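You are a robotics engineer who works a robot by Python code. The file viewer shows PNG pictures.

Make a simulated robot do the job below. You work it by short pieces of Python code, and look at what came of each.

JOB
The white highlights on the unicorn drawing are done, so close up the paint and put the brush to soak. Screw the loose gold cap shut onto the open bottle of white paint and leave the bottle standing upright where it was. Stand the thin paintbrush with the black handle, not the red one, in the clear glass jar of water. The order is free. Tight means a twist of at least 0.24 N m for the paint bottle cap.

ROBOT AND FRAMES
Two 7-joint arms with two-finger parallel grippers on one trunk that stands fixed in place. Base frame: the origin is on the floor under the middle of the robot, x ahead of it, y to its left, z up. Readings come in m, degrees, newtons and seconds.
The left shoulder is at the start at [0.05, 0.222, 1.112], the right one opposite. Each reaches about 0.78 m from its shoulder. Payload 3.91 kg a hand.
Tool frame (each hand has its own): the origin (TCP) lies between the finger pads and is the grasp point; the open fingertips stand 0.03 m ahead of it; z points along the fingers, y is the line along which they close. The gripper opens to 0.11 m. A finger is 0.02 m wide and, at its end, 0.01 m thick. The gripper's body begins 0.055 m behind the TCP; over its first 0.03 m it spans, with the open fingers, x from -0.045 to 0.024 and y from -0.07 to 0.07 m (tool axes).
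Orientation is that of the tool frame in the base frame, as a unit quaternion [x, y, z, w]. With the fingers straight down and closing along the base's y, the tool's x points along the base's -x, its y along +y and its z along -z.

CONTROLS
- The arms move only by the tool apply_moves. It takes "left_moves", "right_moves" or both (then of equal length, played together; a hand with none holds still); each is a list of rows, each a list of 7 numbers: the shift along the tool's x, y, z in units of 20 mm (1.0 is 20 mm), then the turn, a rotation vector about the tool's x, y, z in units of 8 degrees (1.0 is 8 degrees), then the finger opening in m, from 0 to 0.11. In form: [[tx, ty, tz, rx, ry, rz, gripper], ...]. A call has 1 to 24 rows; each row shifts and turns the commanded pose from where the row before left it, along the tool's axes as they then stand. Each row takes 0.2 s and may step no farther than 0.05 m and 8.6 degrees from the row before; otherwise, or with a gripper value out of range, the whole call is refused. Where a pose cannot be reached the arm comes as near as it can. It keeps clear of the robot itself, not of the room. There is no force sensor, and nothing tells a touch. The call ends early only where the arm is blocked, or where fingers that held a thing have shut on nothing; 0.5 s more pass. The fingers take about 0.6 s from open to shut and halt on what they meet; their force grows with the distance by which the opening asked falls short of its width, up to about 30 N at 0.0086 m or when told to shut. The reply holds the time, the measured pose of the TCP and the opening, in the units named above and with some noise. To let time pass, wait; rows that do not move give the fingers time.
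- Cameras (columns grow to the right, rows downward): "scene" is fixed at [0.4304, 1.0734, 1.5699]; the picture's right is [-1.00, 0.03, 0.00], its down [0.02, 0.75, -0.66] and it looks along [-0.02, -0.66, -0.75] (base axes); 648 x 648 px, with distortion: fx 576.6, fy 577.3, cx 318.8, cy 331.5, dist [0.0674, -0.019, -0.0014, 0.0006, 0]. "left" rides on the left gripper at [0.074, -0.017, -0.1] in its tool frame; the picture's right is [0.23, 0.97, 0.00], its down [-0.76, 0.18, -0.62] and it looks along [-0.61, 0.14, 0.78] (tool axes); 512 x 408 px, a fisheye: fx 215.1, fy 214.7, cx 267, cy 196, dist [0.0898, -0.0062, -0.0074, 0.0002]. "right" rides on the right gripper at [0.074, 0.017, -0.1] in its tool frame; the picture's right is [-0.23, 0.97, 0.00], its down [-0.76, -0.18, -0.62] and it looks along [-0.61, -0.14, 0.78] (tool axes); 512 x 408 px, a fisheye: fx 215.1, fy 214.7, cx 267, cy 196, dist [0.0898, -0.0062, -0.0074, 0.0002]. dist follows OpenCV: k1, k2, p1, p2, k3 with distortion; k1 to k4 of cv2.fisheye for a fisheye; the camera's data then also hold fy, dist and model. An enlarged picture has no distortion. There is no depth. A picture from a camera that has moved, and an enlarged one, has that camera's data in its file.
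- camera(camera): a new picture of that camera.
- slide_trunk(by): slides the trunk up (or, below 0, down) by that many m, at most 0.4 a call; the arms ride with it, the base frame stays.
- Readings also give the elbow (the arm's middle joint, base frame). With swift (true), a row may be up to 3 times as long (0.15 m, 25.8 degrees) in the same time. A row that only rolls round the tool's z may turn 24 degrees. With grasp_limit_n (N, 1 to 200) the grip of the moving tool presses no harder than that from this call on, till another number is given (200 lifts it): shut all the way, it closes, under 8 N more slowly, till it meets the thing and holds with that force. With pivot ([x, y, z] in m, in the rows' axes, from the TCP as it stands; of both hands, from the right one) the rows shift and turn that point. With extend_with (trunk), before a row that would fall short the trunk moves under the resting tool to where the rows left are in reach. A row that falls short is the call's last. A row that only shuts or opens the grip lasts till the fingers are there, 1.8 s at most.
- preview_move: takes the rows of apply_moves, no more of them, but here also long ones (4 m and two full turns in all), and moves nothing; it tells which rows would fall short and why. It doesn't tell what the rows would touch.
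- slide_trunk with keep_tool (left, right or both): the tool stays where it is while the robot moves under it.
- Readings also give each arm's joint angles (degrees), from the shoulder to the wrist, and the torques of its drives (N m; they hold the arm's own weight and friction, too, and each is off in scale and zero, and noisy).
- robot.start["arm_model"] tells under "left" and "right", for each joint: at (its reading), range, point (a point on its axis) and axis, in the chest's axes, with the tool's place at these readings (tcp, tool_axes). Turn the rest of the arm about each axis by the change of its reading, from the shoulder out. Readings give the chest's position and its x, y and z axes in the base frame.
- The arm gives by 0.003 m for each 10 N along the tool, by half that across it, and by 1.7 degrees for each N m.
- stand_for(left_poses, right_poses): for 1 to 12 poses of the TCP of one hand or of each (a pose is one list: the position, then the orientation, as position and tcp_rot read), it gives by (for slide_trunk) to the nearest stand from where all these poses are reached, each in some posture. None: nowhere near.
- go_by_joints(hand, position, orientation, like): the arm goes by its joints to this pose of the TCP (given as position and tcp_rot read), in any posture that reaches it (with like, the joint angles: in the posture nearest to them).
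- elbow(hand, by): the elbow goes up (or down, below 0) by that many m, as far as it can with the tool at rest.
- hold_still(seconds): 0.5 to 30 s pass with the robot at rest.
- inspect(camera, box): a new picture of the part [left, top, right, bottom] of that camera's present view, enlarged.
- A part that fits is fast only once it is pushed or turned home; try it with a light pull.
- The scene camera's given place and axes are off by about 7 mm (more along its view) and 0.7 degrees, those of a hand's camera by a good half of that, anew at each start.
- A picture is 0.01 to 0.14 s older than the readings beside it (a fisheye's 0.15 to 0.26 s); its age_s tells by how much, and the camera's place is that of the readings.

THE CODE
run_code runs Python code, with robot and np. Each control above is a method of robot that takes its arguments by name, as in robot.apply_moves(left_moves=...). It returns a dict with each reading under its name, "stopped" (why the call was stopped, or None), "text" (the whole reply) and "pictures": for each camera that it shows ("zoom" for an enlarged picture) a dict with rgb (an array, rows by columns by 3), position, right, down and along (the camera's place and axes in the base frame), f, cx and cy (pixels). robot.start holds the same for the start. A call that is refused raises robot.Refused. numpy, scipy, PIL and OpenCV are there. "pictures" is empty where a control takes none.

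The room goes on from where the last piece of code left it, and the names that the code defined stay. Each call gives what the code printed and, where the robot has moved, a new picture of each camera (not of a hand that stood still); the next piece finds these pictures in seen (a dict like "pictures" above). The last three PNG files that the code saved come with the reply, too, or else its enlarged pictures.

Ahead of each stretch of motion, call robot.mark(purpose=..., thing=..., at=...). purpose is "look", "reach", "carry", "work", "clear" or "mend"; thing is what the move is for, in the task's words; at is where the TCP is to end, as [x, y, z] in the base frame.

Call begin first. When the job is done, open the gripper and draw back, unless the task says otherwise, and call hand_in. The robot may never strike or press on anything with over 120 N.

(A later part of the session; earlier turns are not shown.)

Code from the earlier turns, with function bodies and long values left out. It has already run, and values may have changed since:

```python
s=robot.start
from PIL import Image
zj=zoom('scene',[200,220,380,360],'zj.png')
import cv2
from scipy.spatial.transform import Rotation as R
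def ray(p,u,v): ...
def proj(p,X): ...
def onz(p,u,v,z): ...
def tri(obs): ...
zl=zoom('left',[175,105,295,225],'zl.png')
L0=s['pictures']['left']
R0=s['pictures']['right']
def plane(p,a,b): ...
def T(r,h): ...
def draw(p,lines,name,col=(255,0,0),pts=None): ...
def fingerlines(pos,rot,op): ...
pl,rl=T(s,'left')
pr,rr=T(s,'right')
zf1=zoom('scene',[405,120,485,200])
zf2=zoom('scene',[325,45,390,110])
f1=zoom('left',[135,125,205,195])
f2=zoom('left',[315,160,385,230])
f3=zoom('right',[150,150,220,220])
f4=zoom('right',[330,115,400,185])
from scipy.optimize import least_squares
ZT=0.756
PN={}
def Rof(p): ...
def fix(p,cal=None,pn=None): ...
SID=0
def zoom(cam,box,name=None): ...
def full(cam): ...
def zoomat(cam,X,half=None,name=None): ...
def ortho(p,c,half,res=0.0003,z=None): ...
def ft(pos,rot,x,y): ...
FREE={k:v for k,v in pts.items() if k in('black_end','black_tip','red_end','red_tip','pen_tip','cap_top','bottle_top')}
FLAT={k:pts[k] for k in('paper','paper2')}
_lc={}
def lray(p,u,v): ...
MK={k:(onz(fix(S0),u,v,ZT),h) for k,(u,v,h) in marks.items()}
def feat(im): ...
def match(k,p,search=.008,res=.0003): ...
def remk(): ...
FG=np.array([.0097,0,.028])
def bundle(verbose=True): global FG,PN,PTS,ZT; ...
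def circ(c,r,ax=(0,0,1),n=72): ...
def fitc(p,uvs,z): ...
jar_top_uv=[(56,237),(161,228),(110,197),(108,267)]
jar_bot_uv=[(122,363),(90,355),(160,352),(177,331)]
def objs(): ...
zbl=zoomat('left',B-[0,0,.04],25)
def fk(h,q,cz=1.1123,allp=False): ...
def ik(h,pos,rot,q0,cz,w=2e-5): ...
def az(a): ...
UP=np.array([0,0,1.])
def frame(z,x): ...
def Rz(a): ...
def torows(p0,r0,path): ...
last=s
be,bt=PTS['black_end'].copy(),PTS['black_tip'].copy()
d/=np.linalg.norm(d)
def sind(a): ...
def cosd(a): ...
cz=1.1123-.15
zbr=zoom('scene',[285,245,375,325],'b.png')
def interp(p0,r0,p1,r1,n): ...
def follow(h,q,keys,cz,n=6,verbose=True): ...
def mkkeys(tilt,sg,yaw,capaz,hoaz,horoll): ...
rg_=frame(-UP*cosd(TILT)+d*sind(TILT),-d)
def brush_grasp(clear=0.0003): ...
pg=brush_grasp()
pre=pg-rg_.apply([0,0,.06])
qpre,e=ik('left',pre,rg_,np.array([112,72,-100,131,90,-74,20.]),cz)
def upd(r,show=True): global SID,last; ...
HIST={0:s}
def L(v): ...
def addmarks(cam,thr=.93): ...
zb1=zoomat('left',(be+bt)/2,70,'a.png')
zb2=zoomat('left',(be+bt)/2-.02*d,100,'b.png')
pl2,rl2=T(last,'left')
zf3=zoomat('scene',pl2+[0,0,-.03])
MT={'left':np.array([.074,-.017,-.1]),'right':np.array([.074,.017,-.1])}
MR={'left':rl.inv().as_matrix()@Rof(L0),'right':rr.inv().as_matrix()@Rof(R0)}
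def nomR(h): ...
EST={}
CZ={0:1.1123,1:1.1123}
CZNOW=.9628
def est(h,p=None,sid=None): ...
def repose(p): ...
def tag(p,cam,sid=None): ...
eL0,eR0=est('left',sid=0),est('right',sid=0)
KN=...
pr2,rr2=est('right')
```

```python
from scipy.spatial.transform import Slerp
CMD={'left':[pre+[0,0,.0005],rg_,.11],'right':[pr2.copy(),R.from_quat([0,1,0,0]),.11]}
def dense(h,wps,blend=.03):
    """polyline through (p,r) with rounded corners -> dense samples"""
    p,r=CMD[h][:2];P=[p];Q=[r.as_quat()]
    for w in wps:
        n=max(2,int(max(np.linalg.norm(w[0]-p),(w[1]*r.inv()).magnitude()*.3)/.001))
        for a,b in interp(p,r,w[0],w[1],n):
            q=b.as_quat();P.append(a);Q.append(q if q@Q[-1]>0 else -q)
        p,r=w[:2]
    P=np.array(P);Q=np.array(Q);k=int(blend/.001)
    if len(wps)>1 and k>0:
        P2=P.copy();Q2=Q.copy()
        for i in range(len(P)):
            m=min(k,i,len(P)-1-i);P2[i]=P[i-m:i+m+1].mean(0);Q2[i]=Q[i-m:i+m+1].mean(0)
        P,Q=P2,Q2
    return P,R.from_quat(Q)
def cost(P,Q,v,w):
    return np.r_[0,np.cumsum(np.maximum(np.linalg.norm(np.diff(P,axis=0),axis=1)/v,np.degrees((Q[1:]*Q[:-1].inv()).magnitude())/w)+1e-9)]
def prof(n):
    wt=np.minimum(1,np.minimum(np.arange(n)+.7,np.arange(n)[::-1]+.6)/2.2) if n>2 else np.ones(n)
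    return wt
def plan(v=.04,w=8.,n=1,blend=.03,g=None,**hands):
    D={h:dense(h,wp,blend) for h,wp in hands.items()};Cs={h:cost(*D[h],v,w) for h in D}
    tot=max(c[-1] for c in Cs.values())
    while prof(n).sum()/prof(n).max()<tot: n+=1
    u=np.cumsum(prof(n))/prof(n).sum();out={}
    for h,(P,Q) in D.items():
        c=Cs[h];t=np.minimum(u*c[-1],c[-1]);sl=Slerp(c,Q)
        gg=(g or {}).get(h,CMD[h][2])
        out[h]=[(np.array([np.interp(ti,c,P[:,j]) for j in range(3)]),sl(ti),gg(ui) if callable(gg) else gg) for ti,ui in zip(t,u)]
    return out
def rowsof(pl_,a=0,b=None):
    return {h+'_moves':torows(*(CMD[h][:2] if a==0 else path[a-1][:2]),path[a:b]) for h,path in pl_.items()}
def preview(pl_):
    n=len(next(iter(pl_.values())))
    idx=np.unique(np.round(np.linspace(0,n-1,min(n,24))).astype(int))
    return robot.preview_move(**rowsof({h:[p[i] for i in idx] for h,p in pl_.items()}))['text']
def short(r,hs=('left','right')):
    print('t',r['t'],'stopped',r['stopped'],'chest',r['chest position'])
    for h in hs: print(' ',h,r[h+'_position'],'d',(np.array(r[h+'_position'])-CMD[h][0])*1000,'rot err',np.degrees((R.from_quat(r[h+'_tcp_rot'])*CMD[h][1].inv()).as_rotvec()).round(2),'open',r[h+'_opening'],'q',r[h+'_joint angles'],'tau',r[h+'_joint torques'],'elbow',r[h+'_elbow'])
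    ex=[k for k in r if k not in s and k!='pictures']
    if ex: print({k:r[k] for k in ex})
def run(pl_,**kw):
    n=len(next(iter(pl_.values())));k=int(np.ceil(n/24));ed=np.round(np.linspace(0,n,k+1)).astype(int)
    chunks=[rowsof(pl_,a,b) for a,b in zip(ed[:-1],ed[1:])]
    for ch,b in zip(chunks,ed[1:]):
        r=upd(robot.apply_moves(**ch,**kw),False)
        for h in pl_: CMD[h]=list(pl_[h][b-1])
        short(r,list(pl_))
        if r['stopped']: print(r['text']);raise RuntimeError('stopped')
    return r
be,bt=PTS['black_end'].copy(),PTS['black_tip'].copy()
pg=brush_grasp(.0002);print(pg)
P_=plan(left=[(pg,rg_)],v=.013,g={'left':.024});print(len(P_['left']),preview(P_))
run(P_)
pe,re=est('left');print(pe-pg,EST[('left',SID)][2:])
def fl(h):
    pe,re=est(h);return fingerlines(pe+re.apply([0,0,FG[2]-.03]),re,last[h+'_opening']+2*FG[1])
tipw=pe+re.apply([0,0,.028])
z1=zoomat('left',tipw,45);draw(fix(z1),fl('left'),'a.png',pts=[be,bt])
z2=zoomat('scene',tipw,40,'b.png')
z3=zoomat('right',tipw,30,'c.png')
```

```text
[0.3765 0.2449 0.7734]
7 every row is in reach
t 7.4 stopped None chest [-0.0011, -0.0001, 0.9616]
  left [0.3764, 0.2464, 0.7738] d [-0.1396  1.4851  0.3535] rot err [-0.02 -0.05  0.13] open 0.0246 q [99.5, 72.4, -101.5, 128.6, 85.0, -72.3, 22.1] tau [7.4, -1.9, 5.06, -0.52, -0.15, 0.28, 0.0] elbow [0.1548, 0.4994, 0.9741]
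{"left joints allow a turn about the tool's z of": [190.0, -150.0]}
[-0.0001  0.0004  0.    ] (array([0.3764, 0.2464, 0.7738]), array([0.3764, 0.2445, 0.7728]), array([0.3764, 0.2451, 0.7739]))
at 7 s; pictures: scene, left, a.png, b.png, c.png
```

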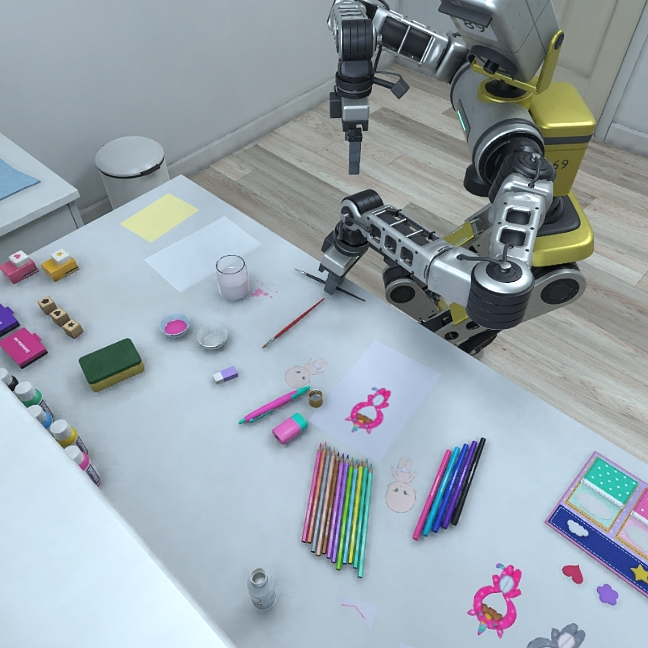

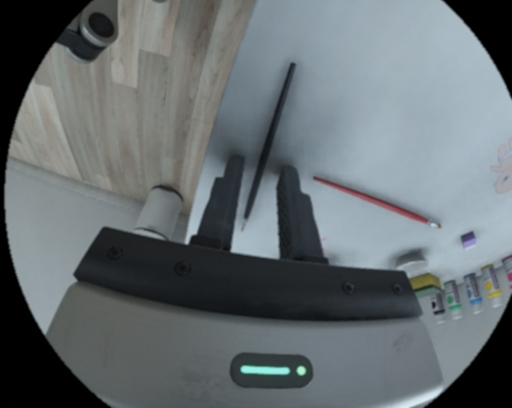

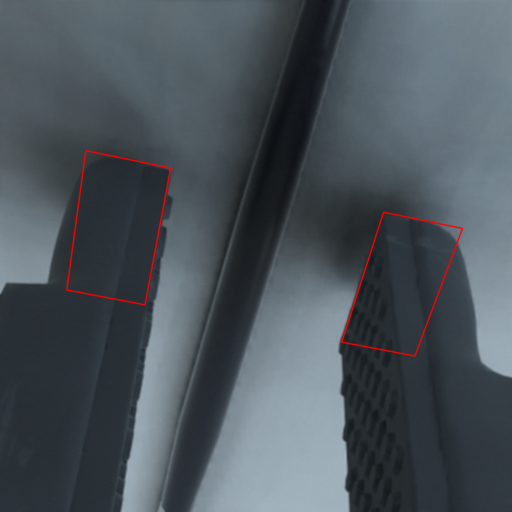

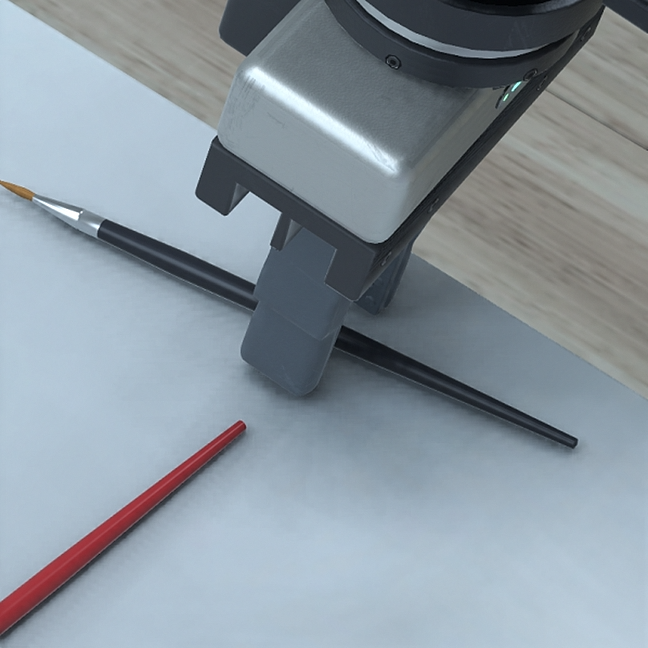

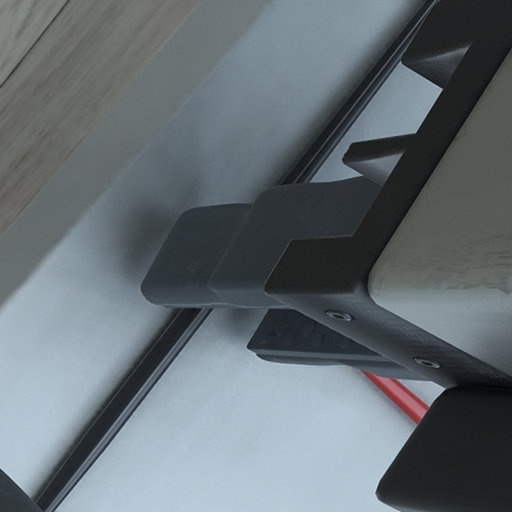

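```python
def mosaic(ps,name,sz=512):
    ims=[cv2.resize(p['rgb'] if isinstance(p,dict) else p,(sz,sz)) for p in ps]
    Image.fromarray(np.hstack(ims)).save(name)
y1=zoomat('left',be,25);y2=zoomat('left',PTS['red_end'],25);y3=zoomat('right',(be+PTS['red_end'])/2,35);y4=zoomat('left',bt,25)
pp=[be,bt,PTS['red_end']]
mosaic([draw(fix(y),[],None,pts=pp) for y in (y1,y2)],'a.png');mosaic([draw(fix(y),[],None,pts=pp) for y in (y3,y4)],'b.png')
mosaic([draw(fix(z3),fl('left')+[[be,bt]],None),draw(fix(z2),fl('left')+[[be,bt]],None)],'c.png')
```

```text
at 7 s; pictures: a.png, b.png, c.png
```

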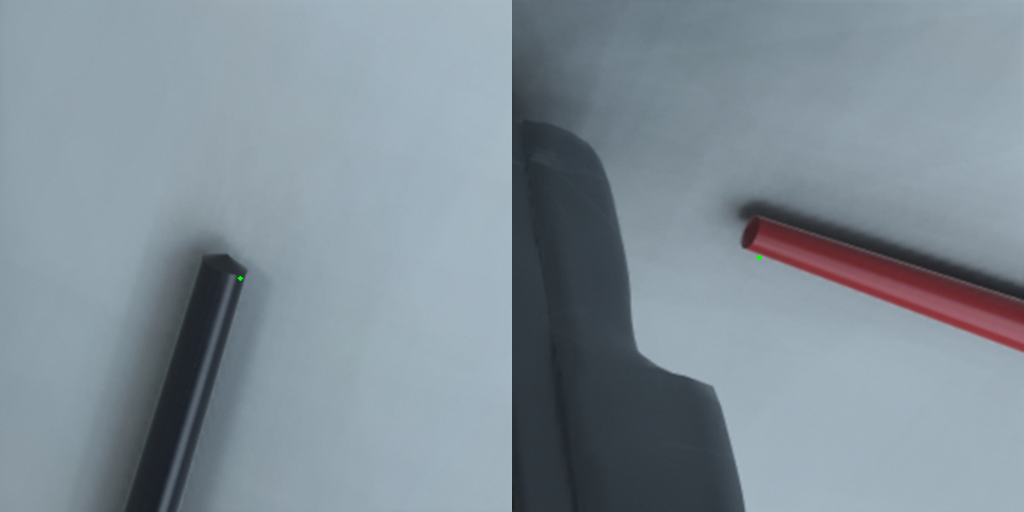

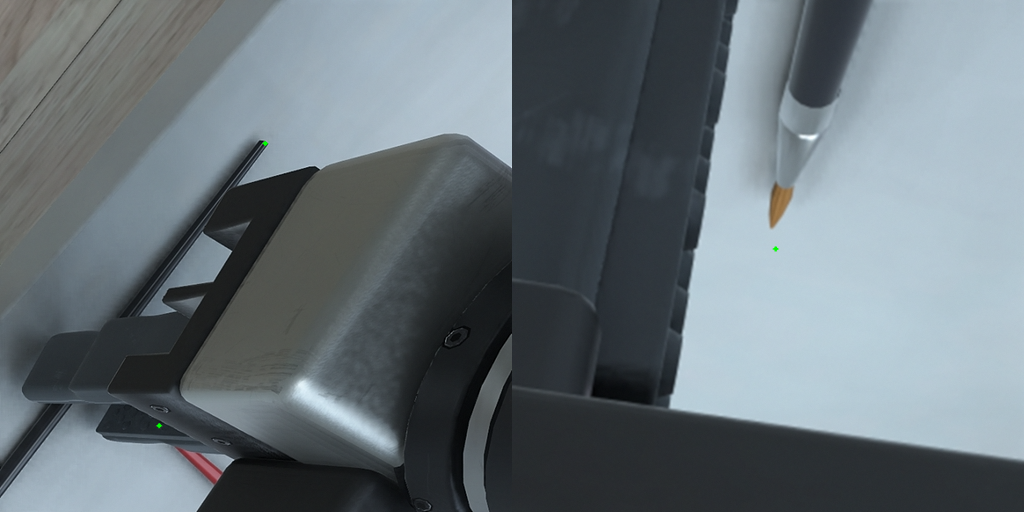

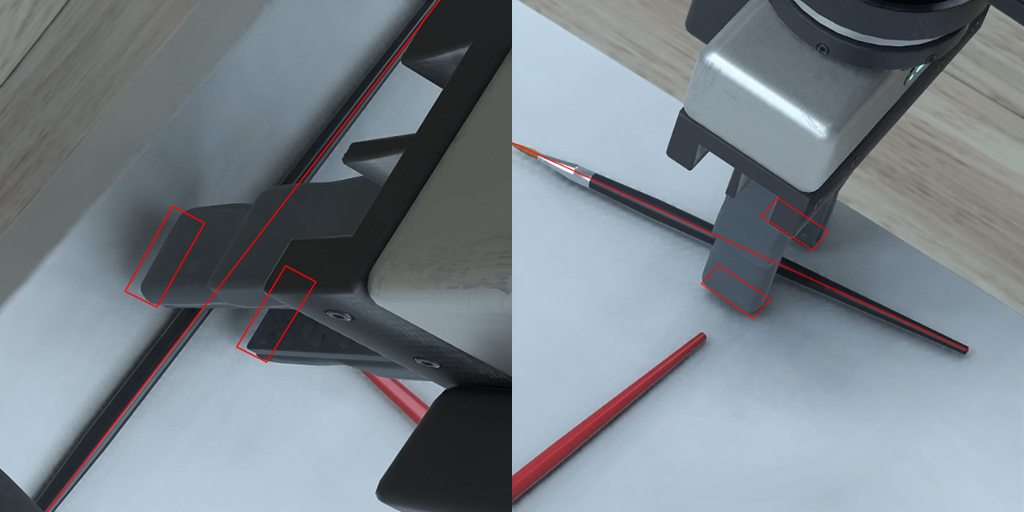

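```python
FREE['black_end']+=[(y1,225,264),(y3,262,142)]
FREE['red_end']+=[(y2,751-512,232)]
FREE['black_tip']+=[(y4,772-512,228)]
KN+=[(z3,247,349,(*est('left'),-1,1,.0246),.0007,True),(z2,376,315,(*est('left'),1,-1,.0246),.0007,False),
     (z1,170,169,(*est('left'),1,-1,.0246),.0003,False),(z1,385,216,(*est('left'),1,1,.0246),.0003,False),(z1,341,345,(*est('left'),-1,1,.0246),.0003,False)]
import inspect as _i
bundle()
print({k:(v[:3]*1000).round(1) for k,v in PN.items()})
pe,re=est('left');print('gap',(pe+re.apply([.0097,0,FG[2]]))[2]+(Rof(z1)@PN[('left',SID)][:3])[2]-ZT)
```

```text
known left 0.25; known left 0.1; known left 0.22; known left 0.17; known right 0.14; known right 0.21; known right 0.11; known right 0.22; known scene 0.52; known scene 0.79; known scene 0.51; known scene 1.06; known right 1.49; known scene 0.58; known left 0.18; known left 0.23; known left 0.55; black_end [0.3209 0.2834 0.743 ] [0.18, 0.22, 0.2, 0.32, 0.2, 0.17, 0.37]
black_tip [0.4636 0.1835 0.7445] [0.48, 0.59, 0.34, 0.14, 0.6, 0.32]
red_end [0.4032 0.2732 0.7426] [0.57, 0.31, 0.53, 0.32, 0.24, 0.26]
red_tip [0.5243 0.3985 0.7448] [0.13, 0.09, 0.13]
pen_tip [0.4355 0.492  0.7485] [0.2, 0.31, 0.47]
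cap_top [0.4272 0.5197 0.7605] [0.2, 0.24]
bottle_top [0.5063 0.8342 0.8291] [0.15, 0.43]
paper [0.311  0.3855 0.7414] [1.68, 0.27, 0.69]
paper2 [0.4414 0.5566 0.7414] [0.31, 0.58]
splash [0.5285 0.2473 0.7414] [0.29, 0.13, 0.02, 0.04]
doll1 [0.4442 0.4546 0.7414] [0.23, 0.24, 0.19, 0.15, 0.14]
uni [0.338  0.5396 0.7414] [0.3, 0.11, 0.33]
doll2 [0.3    0.6818 0.7414] [0.12, 0.21]
uni2 [0.1954 0.8463 0.7414] [0.01, 0.03]
scene [  0.1104   1.6017 -11.2154] [-0.324  -0.496   0.4352] sd [2.3256 2.1983 2.1904] [0.1046 0.1204 0.0952]
left [ 3.974  -5.111   1.3496] [ 0.0664 -0.0546 -0.269 ] sd [0.3262 1.087  1.2731] [0.1013 0.1104 0.0897]
right [0.3498 1.6608 4.8332] [ 0.0055 -0.212  -0.1718] sd [0.3832 1.1647 1.3413] [0.138  0.1187 0.091 ]
ZT 0.7413709492629376 0.0016364797201444 FG [0.0097 0.0008 0.029 ] [0.0001 0.0002 0.0016] cost 36.44324118814937
{('left', 0): array([ 0. , -0.1, -0.1]), ('left', 1): array([-0.1,  0.1,  0.1]), ('left', 2): array([-0. , -0.3,  0.2]), ('left', 3): array([ 0.1,  0.3, -0.2]), ('right', 0): array([-0.1,  0. , -0. ]), ('right', 3): array([-0.1, -0. ,  0. ])}
gap 0.0019816501635370187
at 7 s; pictures: none, as the robot has not moved
```

```python
be,bt=PTS['black_end'].copy(),PTS['black_tip'].copy()
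pg2=pg+[-.0002,-.0004,-.002]
run({'left':[(pg2,rg_,.024),(pg2,rg_,0.)]},grasp_limit_n=15)
pe,re=est('left');print(pe-pg2)
z1=zoomat('left',tipw,45,'a.png');z2=zoomat('scene',tipw,50,'b.png')
```

```text
t 8.7 stopped None chest [-0.0011, -0.0001, 0.9616]
  left [0.3757, 0.2458, 0.7707] d [-0.6396  1.2851 -0.7465] rot err [-0.02 -0.05  0.13] open 0.0049 q [99.2, 72.4, -101.5, 128.5, 84.9, -72.1, 22.1] tau [7.61, -1.47, 5.14, -0.32, -0.16, 0.25, 0.0] elbow [0.1552, 0.501, 0.9747]
{"left joints allow a turn about the tool's z of": [190.0, -150.0]}
[-0.      0.0008  0.0004]
at 9 s; pictures: scene, left, a.png, b.png
```

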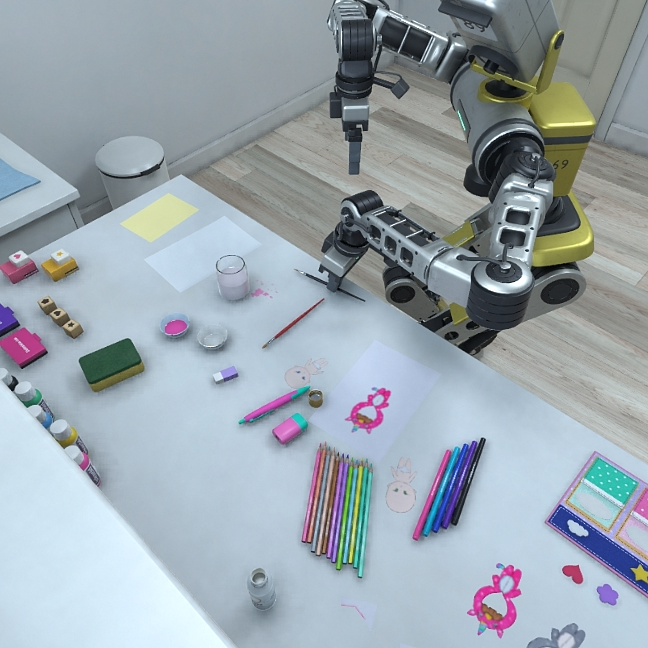

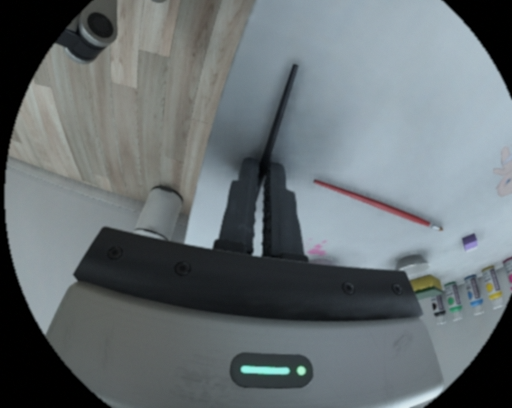

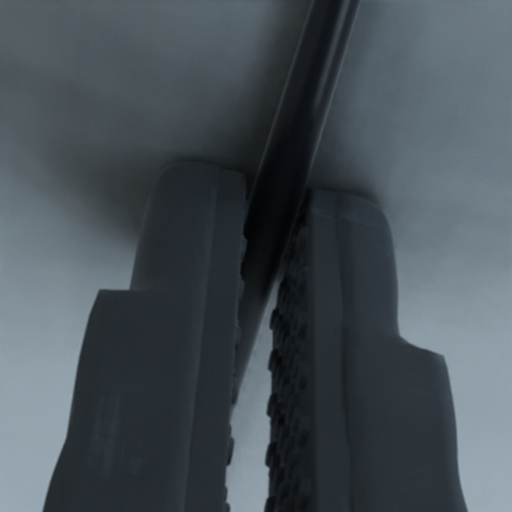

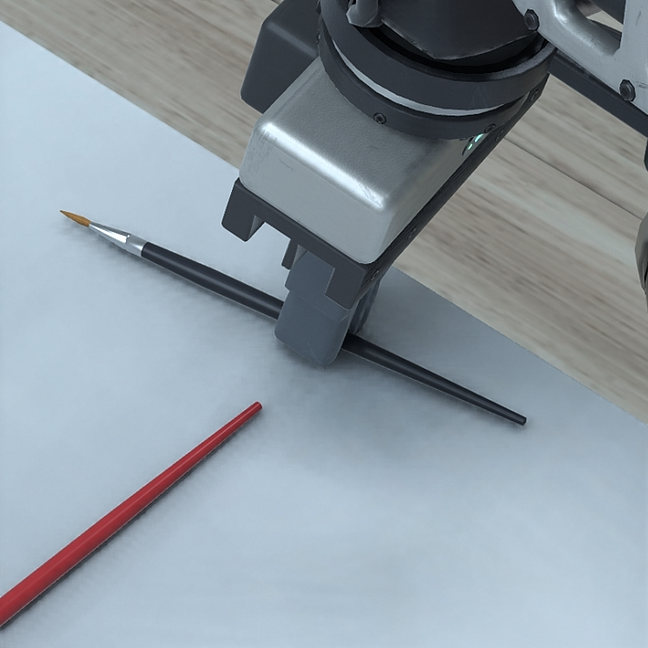

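```python
def fit3(obs,x0):
    def f(x):
        return np.array([np.linalg.norm(onz(fix(p),u,v,x[2])[:2]-x[:2])-x[3] for p,u,v in obs])
    so=least_squares(f,x0,x_scale=1e-3);return so.x,so.fun
jx,jr=fit3([(zj,*uv) for uv in jar_top_uv]+[(zl,128,469),(zl,88,494),(zl,174,502),(zl,100,475),(zl,160,480)],[.584,.24,.81,.028]);print(jx,jr,jx[2]-ZT,fitc(zj,jar_bot_uv,ZT+.002))
J=np.array([*((jx[:2]*2+fitc(zj,jar_bot_uv,ZT+.002)[0][:2])/3),ZT]);print(J)
tip_t=rg_.inv().apply(bt-pg2);tip_t[1]=0;end_t=rg_.inv().apply(be-pg2);end_t[1]=0;print(tip_t,end_t)
rj=Rz(-75)*R.from_rotvec(np.cross(UP,d)*np.radians(65))*rg_;dj=Rz(-75).apply(d)
pup=J+[0,0,.085]-rj.apply(tip_t)
rmid=interp(pg2,rg_,pup,rj,5)[3][1]
pmid=J+[-.045,-.01,.10]-rmid.apply(tip_t)
P_=plan(left=[(pg2+[0,0,.05],rg_),(pmid,rmid),(pup,rj)],v=.03)
for p,r_,g in P_['left']: print(p,p+r_.apply(tip_t)-J)
pin=J+dj*.008+[0,0,.008]-rj.apply(tip_t)
print(preview({'left':P_['left']+[(pin,rj,0.)]}))
```

```text
[0.5842 0.2408 0.8128 0.0282] [ 0.0003 -0.0001 -0.     -0.0005  0.0002  0.     -0.0002 -0.0004  0.0006] 0.0714742043765969 (array([0.5828, 0.2435, 0.0292]), np.float64(8.82399347532925e-05))
[0.5838 0.2417 0.7414]
[-0.0959  0.      0.0536] [0.0727 0.     0.01  ]
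[0.3763 0.2445 0.7805] [-0.1201 -0.0581  0.0122]
[0.3768 0.2446 0.8025] [-0.1198 -0.0581  0.034 ]
[0.3858 0.2464 0.8285] [-0.1147 -0.0594  0.0552]
[0.4011 0.2494 0.8407] [-0.1065 -0.0603  0.059 ]
[0.4164 0.2525 0.8527] [-0.0989 -0.0598  0.0625]
[0.4317 0.2555 0.8646] [-0.0917 -0.0579  0.066 ]
[0.447  0.2586 0.8765] [-0.0847 -0.0544  0.0698]
[0.4622 0.2616 0.8885] [-0.0779 -0.0494  0.0739]
[0.4775 0.2647 0.9004] [-0.0711 -0.0429  0.0785]
[0.4928 0.2677 0.9123] [-0.0641 -0.035   0.0837]
[0.5081 0.2707 0.9243] [-0.0567 -0.0258  0.0896]
[0.5236 0.2736 0.9358] [-0.0487 -0.0156  0.096 ]
[0.5433 0.2721 0.94  ] [-0.0359 -0.0085  0.0961]
[0.567  0.2667 0.9373] [-0.0184 -0.0046  0.0901]
[0.5843 0.2626 0.9351] [-0.0051 -0.0013  0.0863]
[0.5908 0.2611 0.9342] [0.    0.    0.085]
every row is in reach
at 9 s; pictures: scene
```

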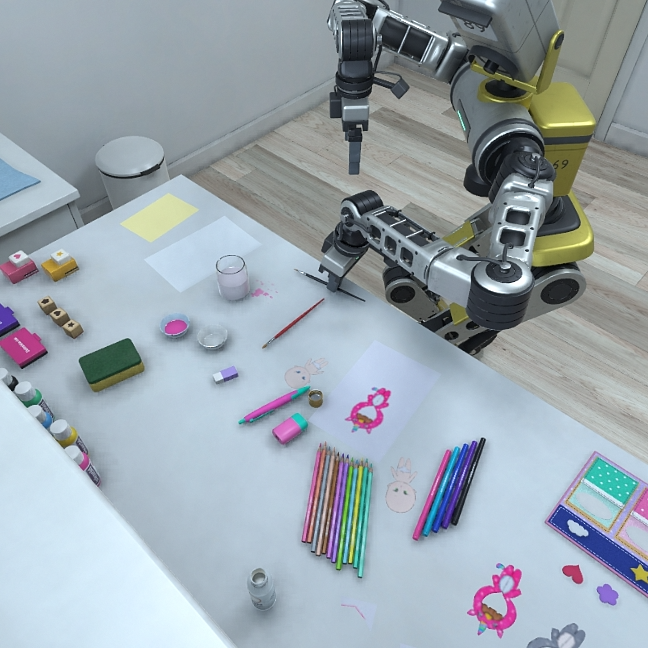

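```python
robot.mark(purpose='carry',thing='thin paintbrush with the black handle',at=L(pin))
run(P_)
pe,re=est('left');print(pe-pup)
bl=[pe+re.apply([tip_t,end_t])]
jl=[circ(J+[0,0,.070],.0282),circ(J+[0,0,.002],.029)]
z1=zoomat('left',J+[0,0,.1],90);draw(fix(z1),bl+jl,'a.png')
z2=zoomat('scene',J+[0,0,.1],75);draw(fix(z2),bl+jl,'b.png')
```

```text
t 12.4 stopped None chest [-0.0011, 0.0, 0.9615]
  left [0.5906, 0.2633, 0.9346] d [-0.1653  2.2263  0.3505] rot err [-0.11 -0.2  -0.08] open 0.0052 q [116.6, 18.4, -118.8, 67.5, 74.0, -101.1, -71.0] tau [15.17, -0.47, 3.98, -2.86, -0.71, -0.14, 0.01] elbow [0.3133, 0.2992, 1.0817]
{"left joints allow a turn about the tool's z of": [100.0, -250.0]}
[0.0002 0.0011 0.0003]
at 12 s; pictures: scene, left, a.png, b.png
```

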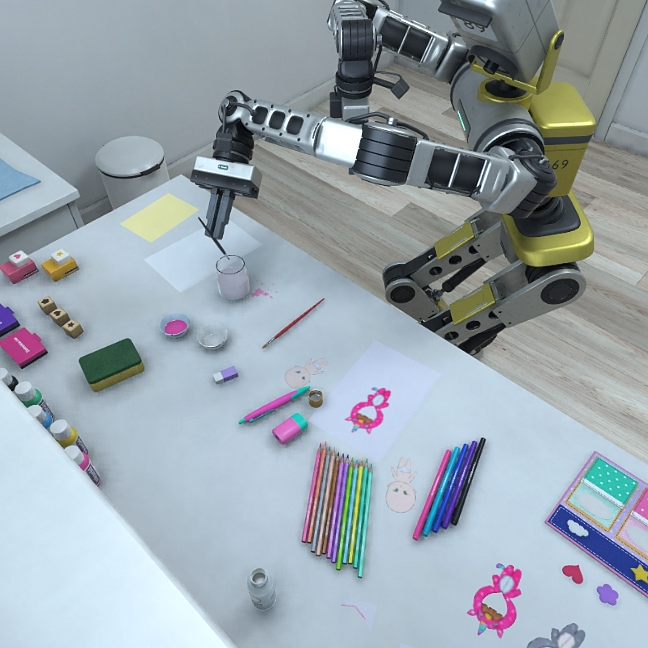

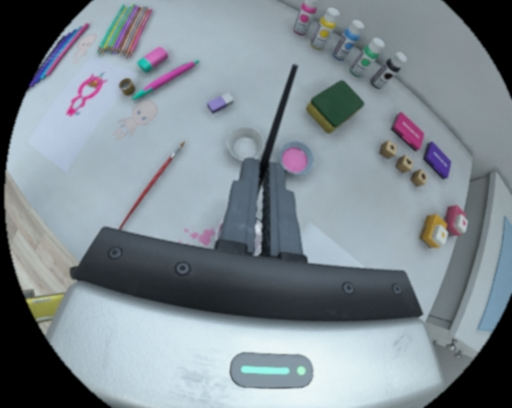

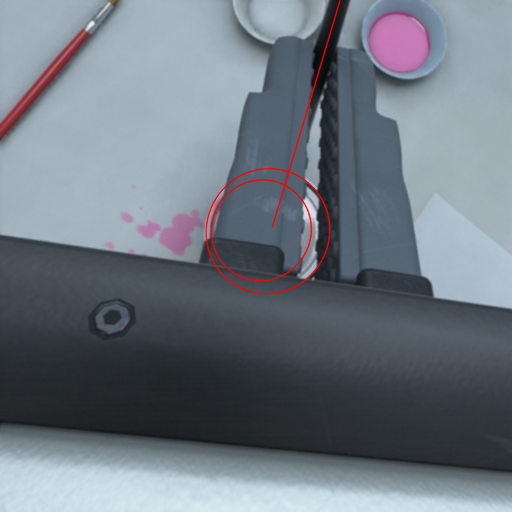

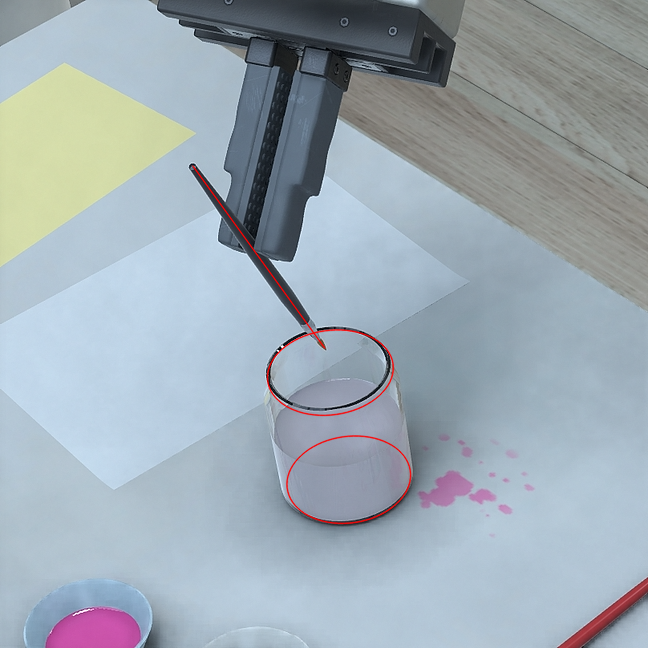

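```python
addmarks('left')
zc5=zoomat('left',PTS['cap_top'],22,'c.png')
pin=J+[0,-.001,0]+dj*.009+[0,0,.007]-rj.apply(tip_t)
run(plan(left=[(pin,rj)],v=.018))
pe,re=est('left');print(pe-pin)
addmarks('left')
bl=[pe+re.apply([tip_t,end_t])]
z2=zoomat('scene',J+[0,0,.07],60);draw(fix(z2),bl,'b.png')
```

```text
mount [ 0.0733 -0.0163 -0.1007]
splash 0.824; doll1 0.974; uni 0.982; doll2 0.899; uni2 0.96; 
t 14.2 stopped None chest [0.0002, 0.0005, 0.9616]
  left [0.587, 0.2506, 0.8577] d [-0.7048 -1.01    1.4505] rot err [-0.01 -0.06  0.18] open 0.0052 q [109.7, 18.0, -121.0, 71.2, 72.0, -97.3, -61.9] tau [14.26, -0.41, 3.8, -2.5, -0.68, -0.26, 0.02] elbow [0.3254, 0.2984, 1.0503]
{"left joints allow a turn about the tool's z of": [110.0, -240.0]}
[-0.0005 -0.0003  0.0007]
mount [ 0.074  -0.0173 -0.0989]
splash 0.833; doll1 0.969; uni 0.994; doll2 0.892;
at 14 s; pictures: scene, left, c.png, b.png
```

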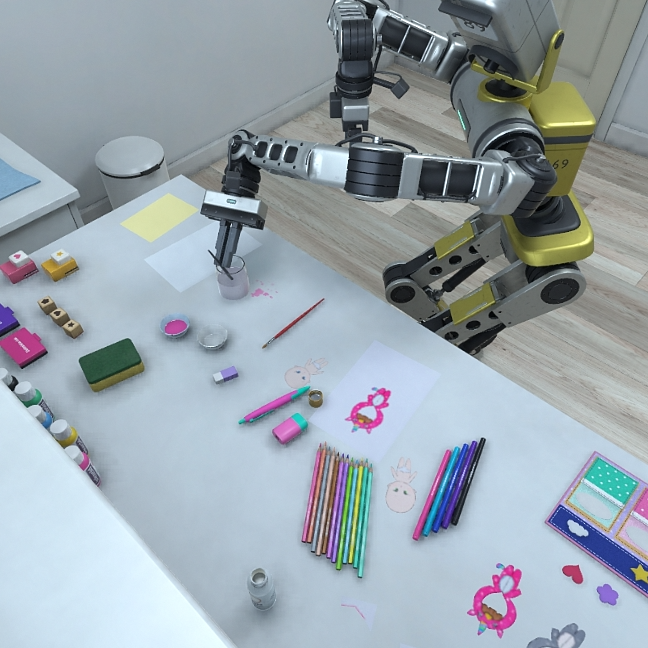

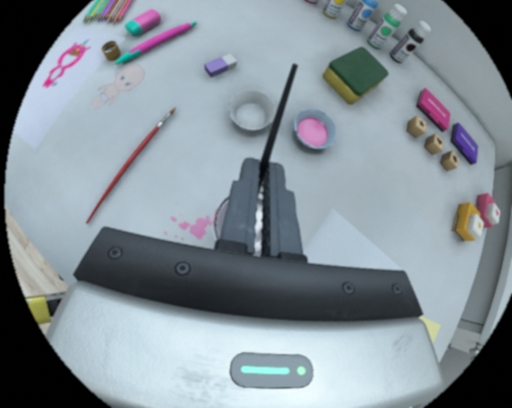

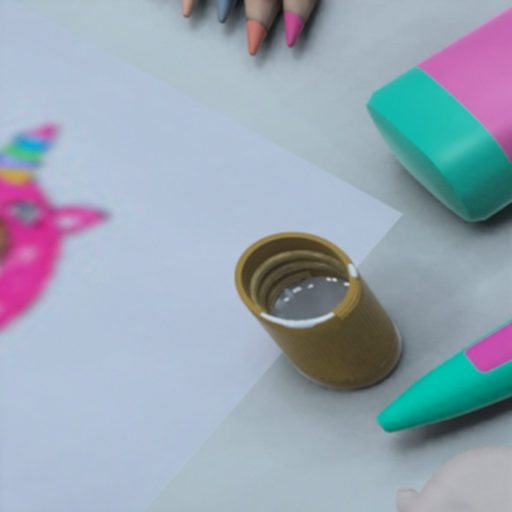

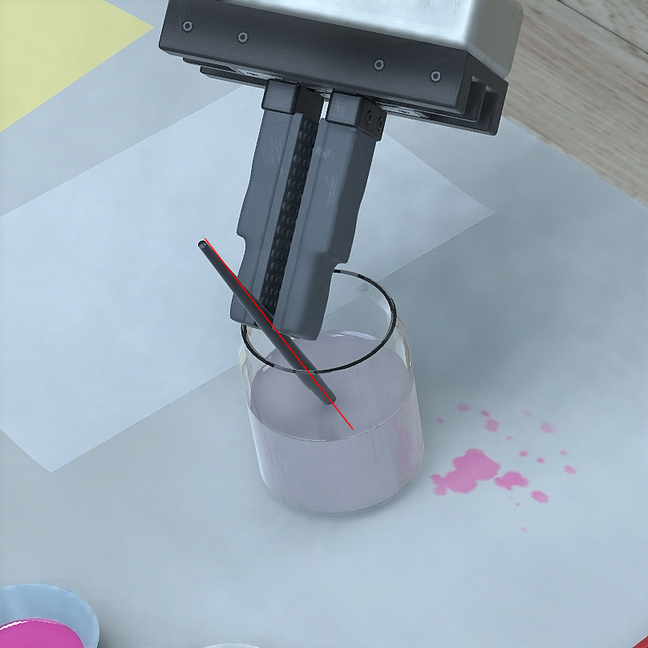

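```python
FREE['cap_top']+=[(zc5,298.5,280)];FLAT['paper2']+=[(zc5,403,214)]
FLAT.pop('paper',None)
bundle();objs()
print(fitc(zc5,[(350,388),(320,383),(385,377),(402,345)],ZT+.001),fitc(zc5,[(235,274),(290,232),(362,286),(303,329)],PTS['cap_top'][2]))
C=PTS['cap_top'].copy()
# handover candidates
qL=np.array([111,75,-116,78,96,-86,-44.]);qR=np.array(last['right_joint angles'])
for hoaz in (-60,-75):
  for roll in (0,-45,-90):
    H=np.array([.39,.29,.93])
    rhL=frame(az(hoaz),UP)*Rz(roll);phL=H-.02*az(hoaz)
    q,e=ik('left',phL,rhL,np.array([103,81,-111,100,3,55,-98.-roll]),cz);print(hoaz,roll,'L',q.round(),round(e,4),rhL.apply([1,0,0]))
    for sg in (1,-1):
        rhR=frame(-az(hoaz),sg*rhL.apply([0,1,0]));phR=H+.02*az(hoaz)
        print('    R x',rhR.apply([1,0,0]),end='');follow('right',qR,[('h',phR,rhR)],cz)
```

```text
known left 0.23; known left 0.08; known left 0.25; known left 0.24; known right 0.14; known right 0.21; known right 0.13; known right 0.21; known scene 0.55; known scene 0.56; known scene 0.34; known scene 1.25; known right 1.33; known scene 0.43; known left 0.17; known left 0.25; known left 0.51; black_end [0.3208 0.2833 0.743 ] [0.28, 0.17, 0.2, 0.36, 0.21, 0.19, 0.35]
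black_tip [0.4634 0.1833 0.7443] [0.41, 0.58, 0.26, 0.1, 0.55, 0.33]
red_end [0.403  0.273  0.7425] [0.59, 0.29, 0.59, 0.32, 0.21, 0.24]
red_tip [0.5244 0.3984 0.7443] [0.13, 0.09, 0.11]
pen_tip [0.4356 0.492  0.748 ] [0.19, 0.32, 0.46]
cap_top [0.4274 0.5197 0.7601] [0.17, 0.32, 0.14]
bottle_top [0.5069 0.8345 0.8283] [0.11, 0.3]
paper2 [0.4418 0.5564 0.7407] [0.19, 0.64, 0.39]
splash [0.5286 0.247  0.7407] [0.12, 0.11, 0.03, 0.03]
doll1 [0.4443 0.4545 0.7407] [0.29, 0.33, 0.19, 0.15, 0.09, 0.17, 0.12]
uni [0.3381 0.5396 0.7407] [0.11, 0.16, 0.15, 0.16, 0.11]
doll2 [0.3002 0.6819 0.7407] [0.16, 0.27]
uni2 [0.1955 0.8467 0.7407] [0.05, 0.08, 0.07]
scene [ -1.8733   2.342  -11.9369] [-0.2904 -0.39    0.4187] sd [2.1862 2.0702 1.5506] [0.1016 0.1135 0.0795]
left [ 4.1529 -4.9042  1.5293] [ 0.1434 -0.1203 -0.3011] sd [0.2464 0.5095 0.5919] [0.0838 0.0771 0.0857]
right [0.5193 1.7997 4.91  ] [ 0.0512 -0.2673 -0.1713] sd [0.3704 0.6197 0.723 ] [0.1365 0.1123 0.0895]
ZT 0.740691441716716 0.00070983383227059 FG [0.0097 0.0008 0.0289] [0.0001 0.0002 0.0007] cost 31.20522651877656
cap (array([0.4275, 0.5195, 0.0125]), np.float64(0.00027534702368695214)) (array([0.4272, 0.5207, 0.0121]), np.float64(0.00031442214931532743)) 0.01944067226495072
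bottle (array([0.5069, 0.8343, 0.0097]), np.float64(0.00015379634241188475)) (array([0.5074, 0.834 , 0.0167]), np.float64(0.00013573469779196504)) 0.08758291118752348
jar [0.5841 0.2395 0.8112] (array([0.5848, 0.2389, 0.0282]), np.float64(0.00017500435569077488)) (array([0.5829, 0.2429, 0.0293]), np.float64(8.144097907514594e-05)) 0.07052291392262444
(array([0.4277, 0.5192, 0.012 ]), np.float64(8.012082006216524e-05)) (array([0.4276, 0.5199, 0.0127]), np.float64(9.46920078594999e-05))
-60 0 L [ 102.  104. -106.  116.   -2.   47.  -94.] 0.0 [-0.  0.  1.]
    R x [-0.866 -0.5    0.   ]  h        [0.4   0.273 0.93 ] [  69.  -20.  -51.   46.  -54.   69. -165.] err 0.0 elbow [ 0.31  -0.106  0.874] rot 94
    R x [0.866 0.5   0.   ]  h        [0.4   0.273 0.93 ] [ 86. -14. -91.  46.  -2.  60.  -3.] err 0.0135 elbow [ 0.333 -0.13   0.943] rot 159
-60 -45 L [ 102.  104. -106.  116.   -2.   47.  -49.] 0.0 [0.6124 0.3536 0.7071]
    R x [-0.6124 -0.3536  0.7071]  h        [0.4   0.273 0.93 ] [  70.  -19.  -56.   46.  -48.   67. -121.] err 0.0 elbow [ 0.314 -0.111  0.88 ] rot 91
    R x [ 0.6124  0.3536 -0.7071]  h        [0.4   0.273 0.93 ] [ 100.  -18. -120.   46. -142.  -65. -153.] err 0.0 elbow [ 0.326 -0.116  0.999] rot 169
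-60 -90 L [ 102.  104. -106.  116.   -2.   47.   -4.] 0.0 [0.866 0.5   0.   ]
    R x [-0.  0.  1.]  h        [0.4   0.273 0.93 ] [ 73. -17. -63.  46. -39.  65. -79.] err 0.0 elbow [ 0.321 -0.119  0.891] rot 105
    R x [ 0. -0. -1.]  h        [0.4   0.273 0.93 ] [ 102.  -19. -125.   46. -136.  -66. -110.] err 0.0586 elbow [ 0.323 -0.111  1.007] rot 139
-75 0 L [ 104.   94. -109.  103.    0.   66.  -95.] 0.0 [0. 0. 1.]
    R x [-0.9659 -0.2588  0.    ]  h        [0.395 0.271 0.93 ] [  61.  -12.  -54.   70.  -68.   47. -148.] err 0.0 elbow [ 0.307 -0.147  0.831] rot 91
    R x [0.9659 0.2588 0.    ]  h        [0.395 0.271 0.93 ] [ 80.  -4. -83.  70. -18.  32.   8.] err 0.0 elbow [ 0.342 -0.182  0.914] rot 169
-75 -45 L [ 104.   94. -109.  103.    0.   66.  -50.] 0.0 [0.683  0.183  0.7071]
    R x [-0.683  -0.183   0.7071]  h        [0.395 0.271 0.93 ] [  64.  -10.  -59.   70.  -61.   44. -105.] err 0.0 elbow [ 0.315 -0.156  0.843] rot 94
    R x [ 0.683   0.183  -0.7071]  h        [0.395 0.271 0.93 ] [  95.   -5. -103.   70. -153.  -33. -156.] err 0.0 elbow [ 0.344 -0.178  0.983] rot 159
-75 -90 L [ 106.   94. -111.  103.   -0.   66.   -5.] 0.0 [0.9659 0.2588 0.    ]
    R x [-0. -0.  1.]  h        [0.395 0.271 0.93 ] [ 69.  -7. -67.  70. -49.  39. -66.] err 0.0 elbow [ 0.327 -0.168  0.865] rot 112
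    R x [ 0.  0. -1.]  h        [0.395 0.271 0.93 ] [ 106.   -9. -119.   70. -125.  -41. -125.] err 0.0152 elbow [ 0.333 -0.159  1.031] rot 129
at 14 s; pictures: none, as the robot has not moved
```

```python
rc=frame(-UP,az(125));pc=np.array([.4275,.5197,C[2]-.0085+FG[2]]);print(pc)
pback=pin-rj.apply([0,0,.03])
robot.mark(purpose='clear',thing='thin paintbrush with the black handle',at=L(pback))
run({'left':[(pin,rj,.02),(pin-rj.apply([0,0,.004]),rj,.03),(pin-rj.apply([0,0,.016]),rj,.04),(pback,rj,.04)]})
z2=zoomat('scene',J+[0,0,.07],60,'a.png')
P_=plan(left=[(np.array([.52,.27,.885]),interp(pin,rj,pc,rc,4)[0][1]),(pc+[0,0,.045],rc)],v=.04)
print(len(P_['left']),preview({'left':P_['left']+[(pc,rc,.04)]}))
```

```text
[0.4275 0.5197 0.7806]
t 15.7 stopped None chest [0.0003, 0.0005, 0.9616]
  left [0.5787, 0.2309, 0.8742] d [-1.19    0.9018 -1.3331] rot err [-0.26 -0.06  0.07] open 0.0401 q [111.2, 16.1, -119.2, 71.9, 73.5, -100.5, -61.3] tau [15.3, 0.06, 4.12, -2.76, -0.67, -0.36, 0.0] elbow [0.3296, 0.289, 1.0576]
{"left joints allow a turn about the tool's z of": [110.0, -240.0]}
12 every row is in reach
at 16 s; pictures: scene, left, a.png
```

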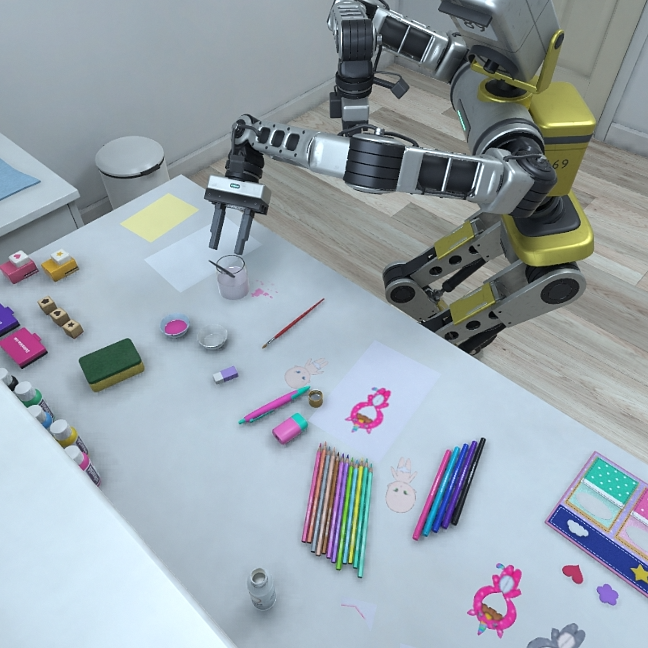

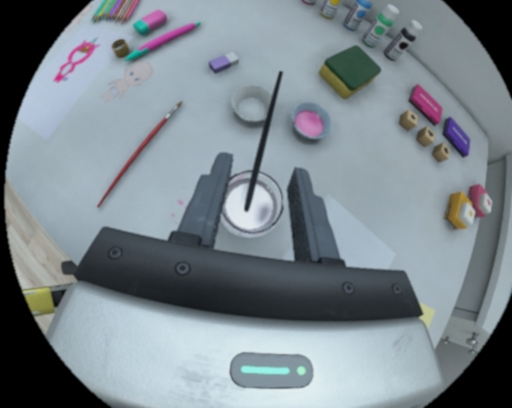

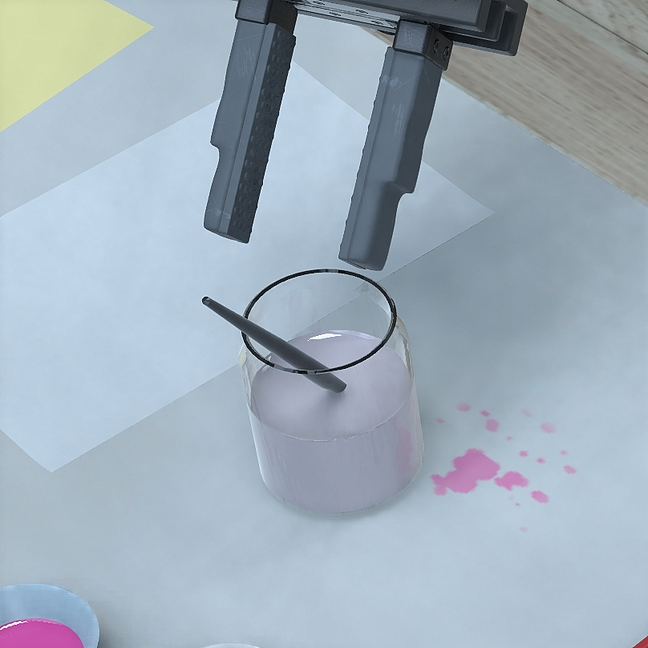

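```python
zj2=z2;zjl=full('left');print('brush end',tri([(fix(zj2),206,300),(fix(zjl),280,72)]))
robot.mark(purpose='reach',thing='gold cap',at=L(pc))
run(P_)
pe,re=est('left');print(pe-CMD['left'][0])
addmarks('left')
cl=[circ([.4275,.5197,C[2]],.0125),circ([.4275,.5197,ZT+.001],.0122)]
zc6=zoomat('left',C,35);draw(fix(zc6),cl+fl('left'),'a.png')
z2=zoomat('scene',C+[0,0,.02],40);draw(fix(z2),cl+fl('left'),'b.png')
```

```text
brush end (array([0.6066, 0.3104, 0.8858]), [np.float64(0.0010461940661164982), np.float64(0.00104619406611638)])
t 18.6 stopped None chest [0.0003, 0.0006, 0.962]
  left [0.4263, 0.5203, 0.8251] d [-1.2     0.6    -0.4682] rot err [-0.26  0.    0.13] open 0.0401 q [115.9, 75.0, -113.1, 77.0, 96.1, -93.4, -54.0] tau [8.26, -6.52, 5.6, -0.92, 0.05, -0.05, -0.05] elbow [0.1386, 0.5073, 0.9955]
{"left joints allow a turn about the tool's z of": [110.0, -220.0]}
[-0.0009  0.0002 -0.0004]
mount [ 0.0733 -0.017  -0.1002]
splash 0; doll1 0.403; uni 0.996;
at 19 s; pictures: scene, left, a.png, b.png
```

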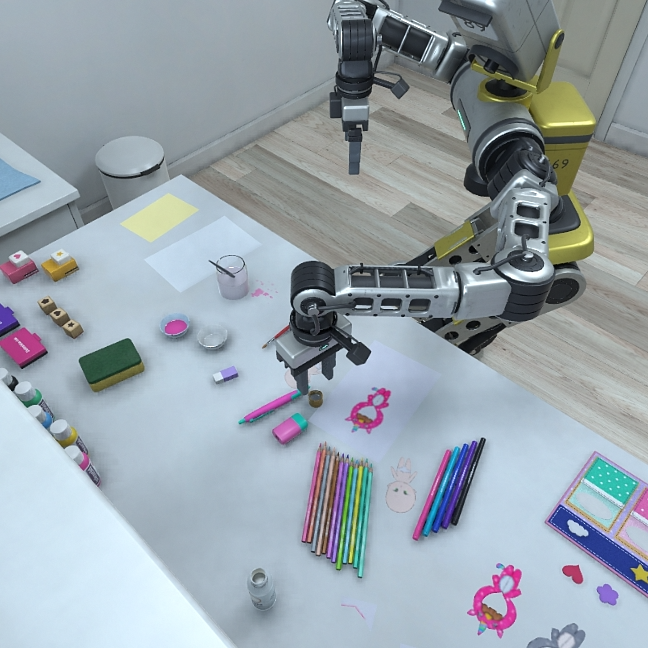

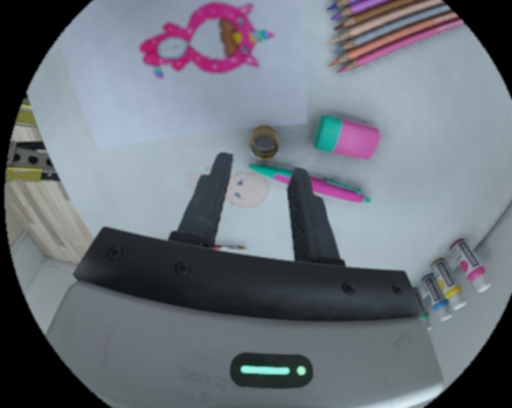

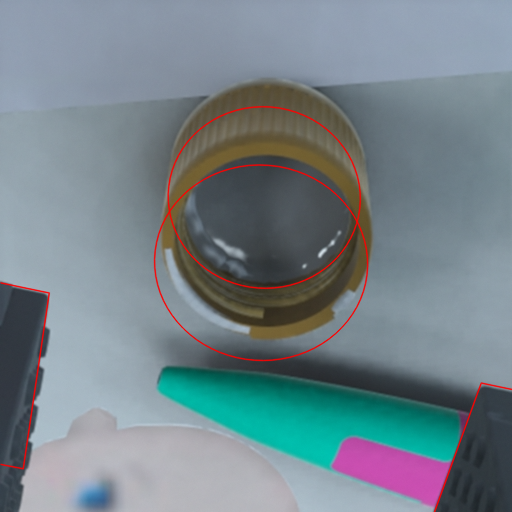

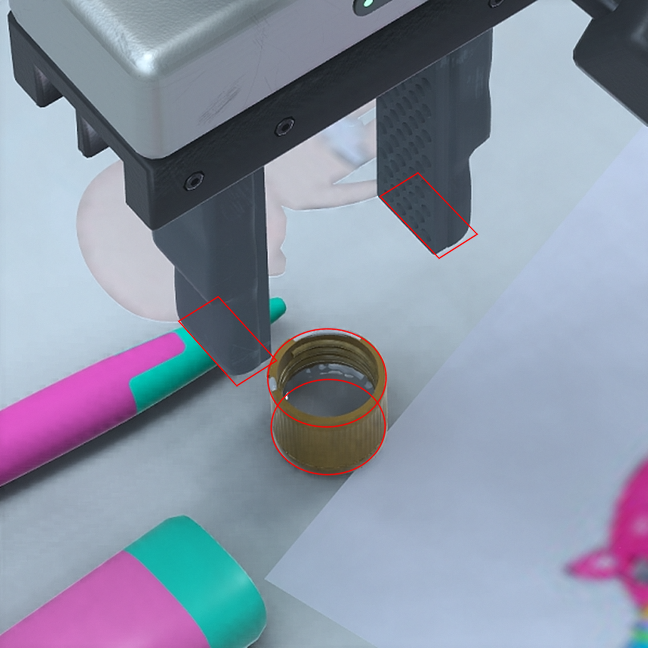

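```python
zc7=zoomat('left',C,35);draw(fix(zc7),cl+fl('left'),'a.png');print(zc6['age_s'],zc7['age_s'])
raw=robot.camera(camera='left')['pictures']['left'];print(raw['position'],zc7['position'],seen['left']['position'],EST[('left',SID)])
o=FLAT['uni'][-1];print(onz(fix(o[0]),o[1],o[2],ZT)-PTS['uni'])
o,sc=match('uni',zoomat('left',MK['uni'][0],90));print(sc,onz(fix(o[0]),o[1],o[2],ZT)-PTS['uni'])
zp=zoomat('left',PTS['paper2'],35);draw(fix(zp),[],'b.png',pts=[PTS['paper2'],PTS['pen_tip']])
```

```text
0.207 0.207
[0.3706 0.5705 0.925 ] [0.3702 0.5709 0.9251] [0.3706 0.5705 0.925 ] (array([0.4266, 0.5199, 0.8251]), Rotation.from_matrix(array([[-0.5771,  0.8167, -0.0019],
                            [ 0.8167,  0.5771, -0.0036],
                            [-0.0018, -0.0036, -1.    ]])), array([0.4263, 0.5203, 0.8251]), array([0.427 , 0.5195, 0.8251]), array([0.4265, 0.5198, 0.8252]))
[-0.0015  0.002   0.    ]
0.9969748258590698 [-0.0015  0.002   0.    ]
at 19 s; pictures: a.png, b.png
```

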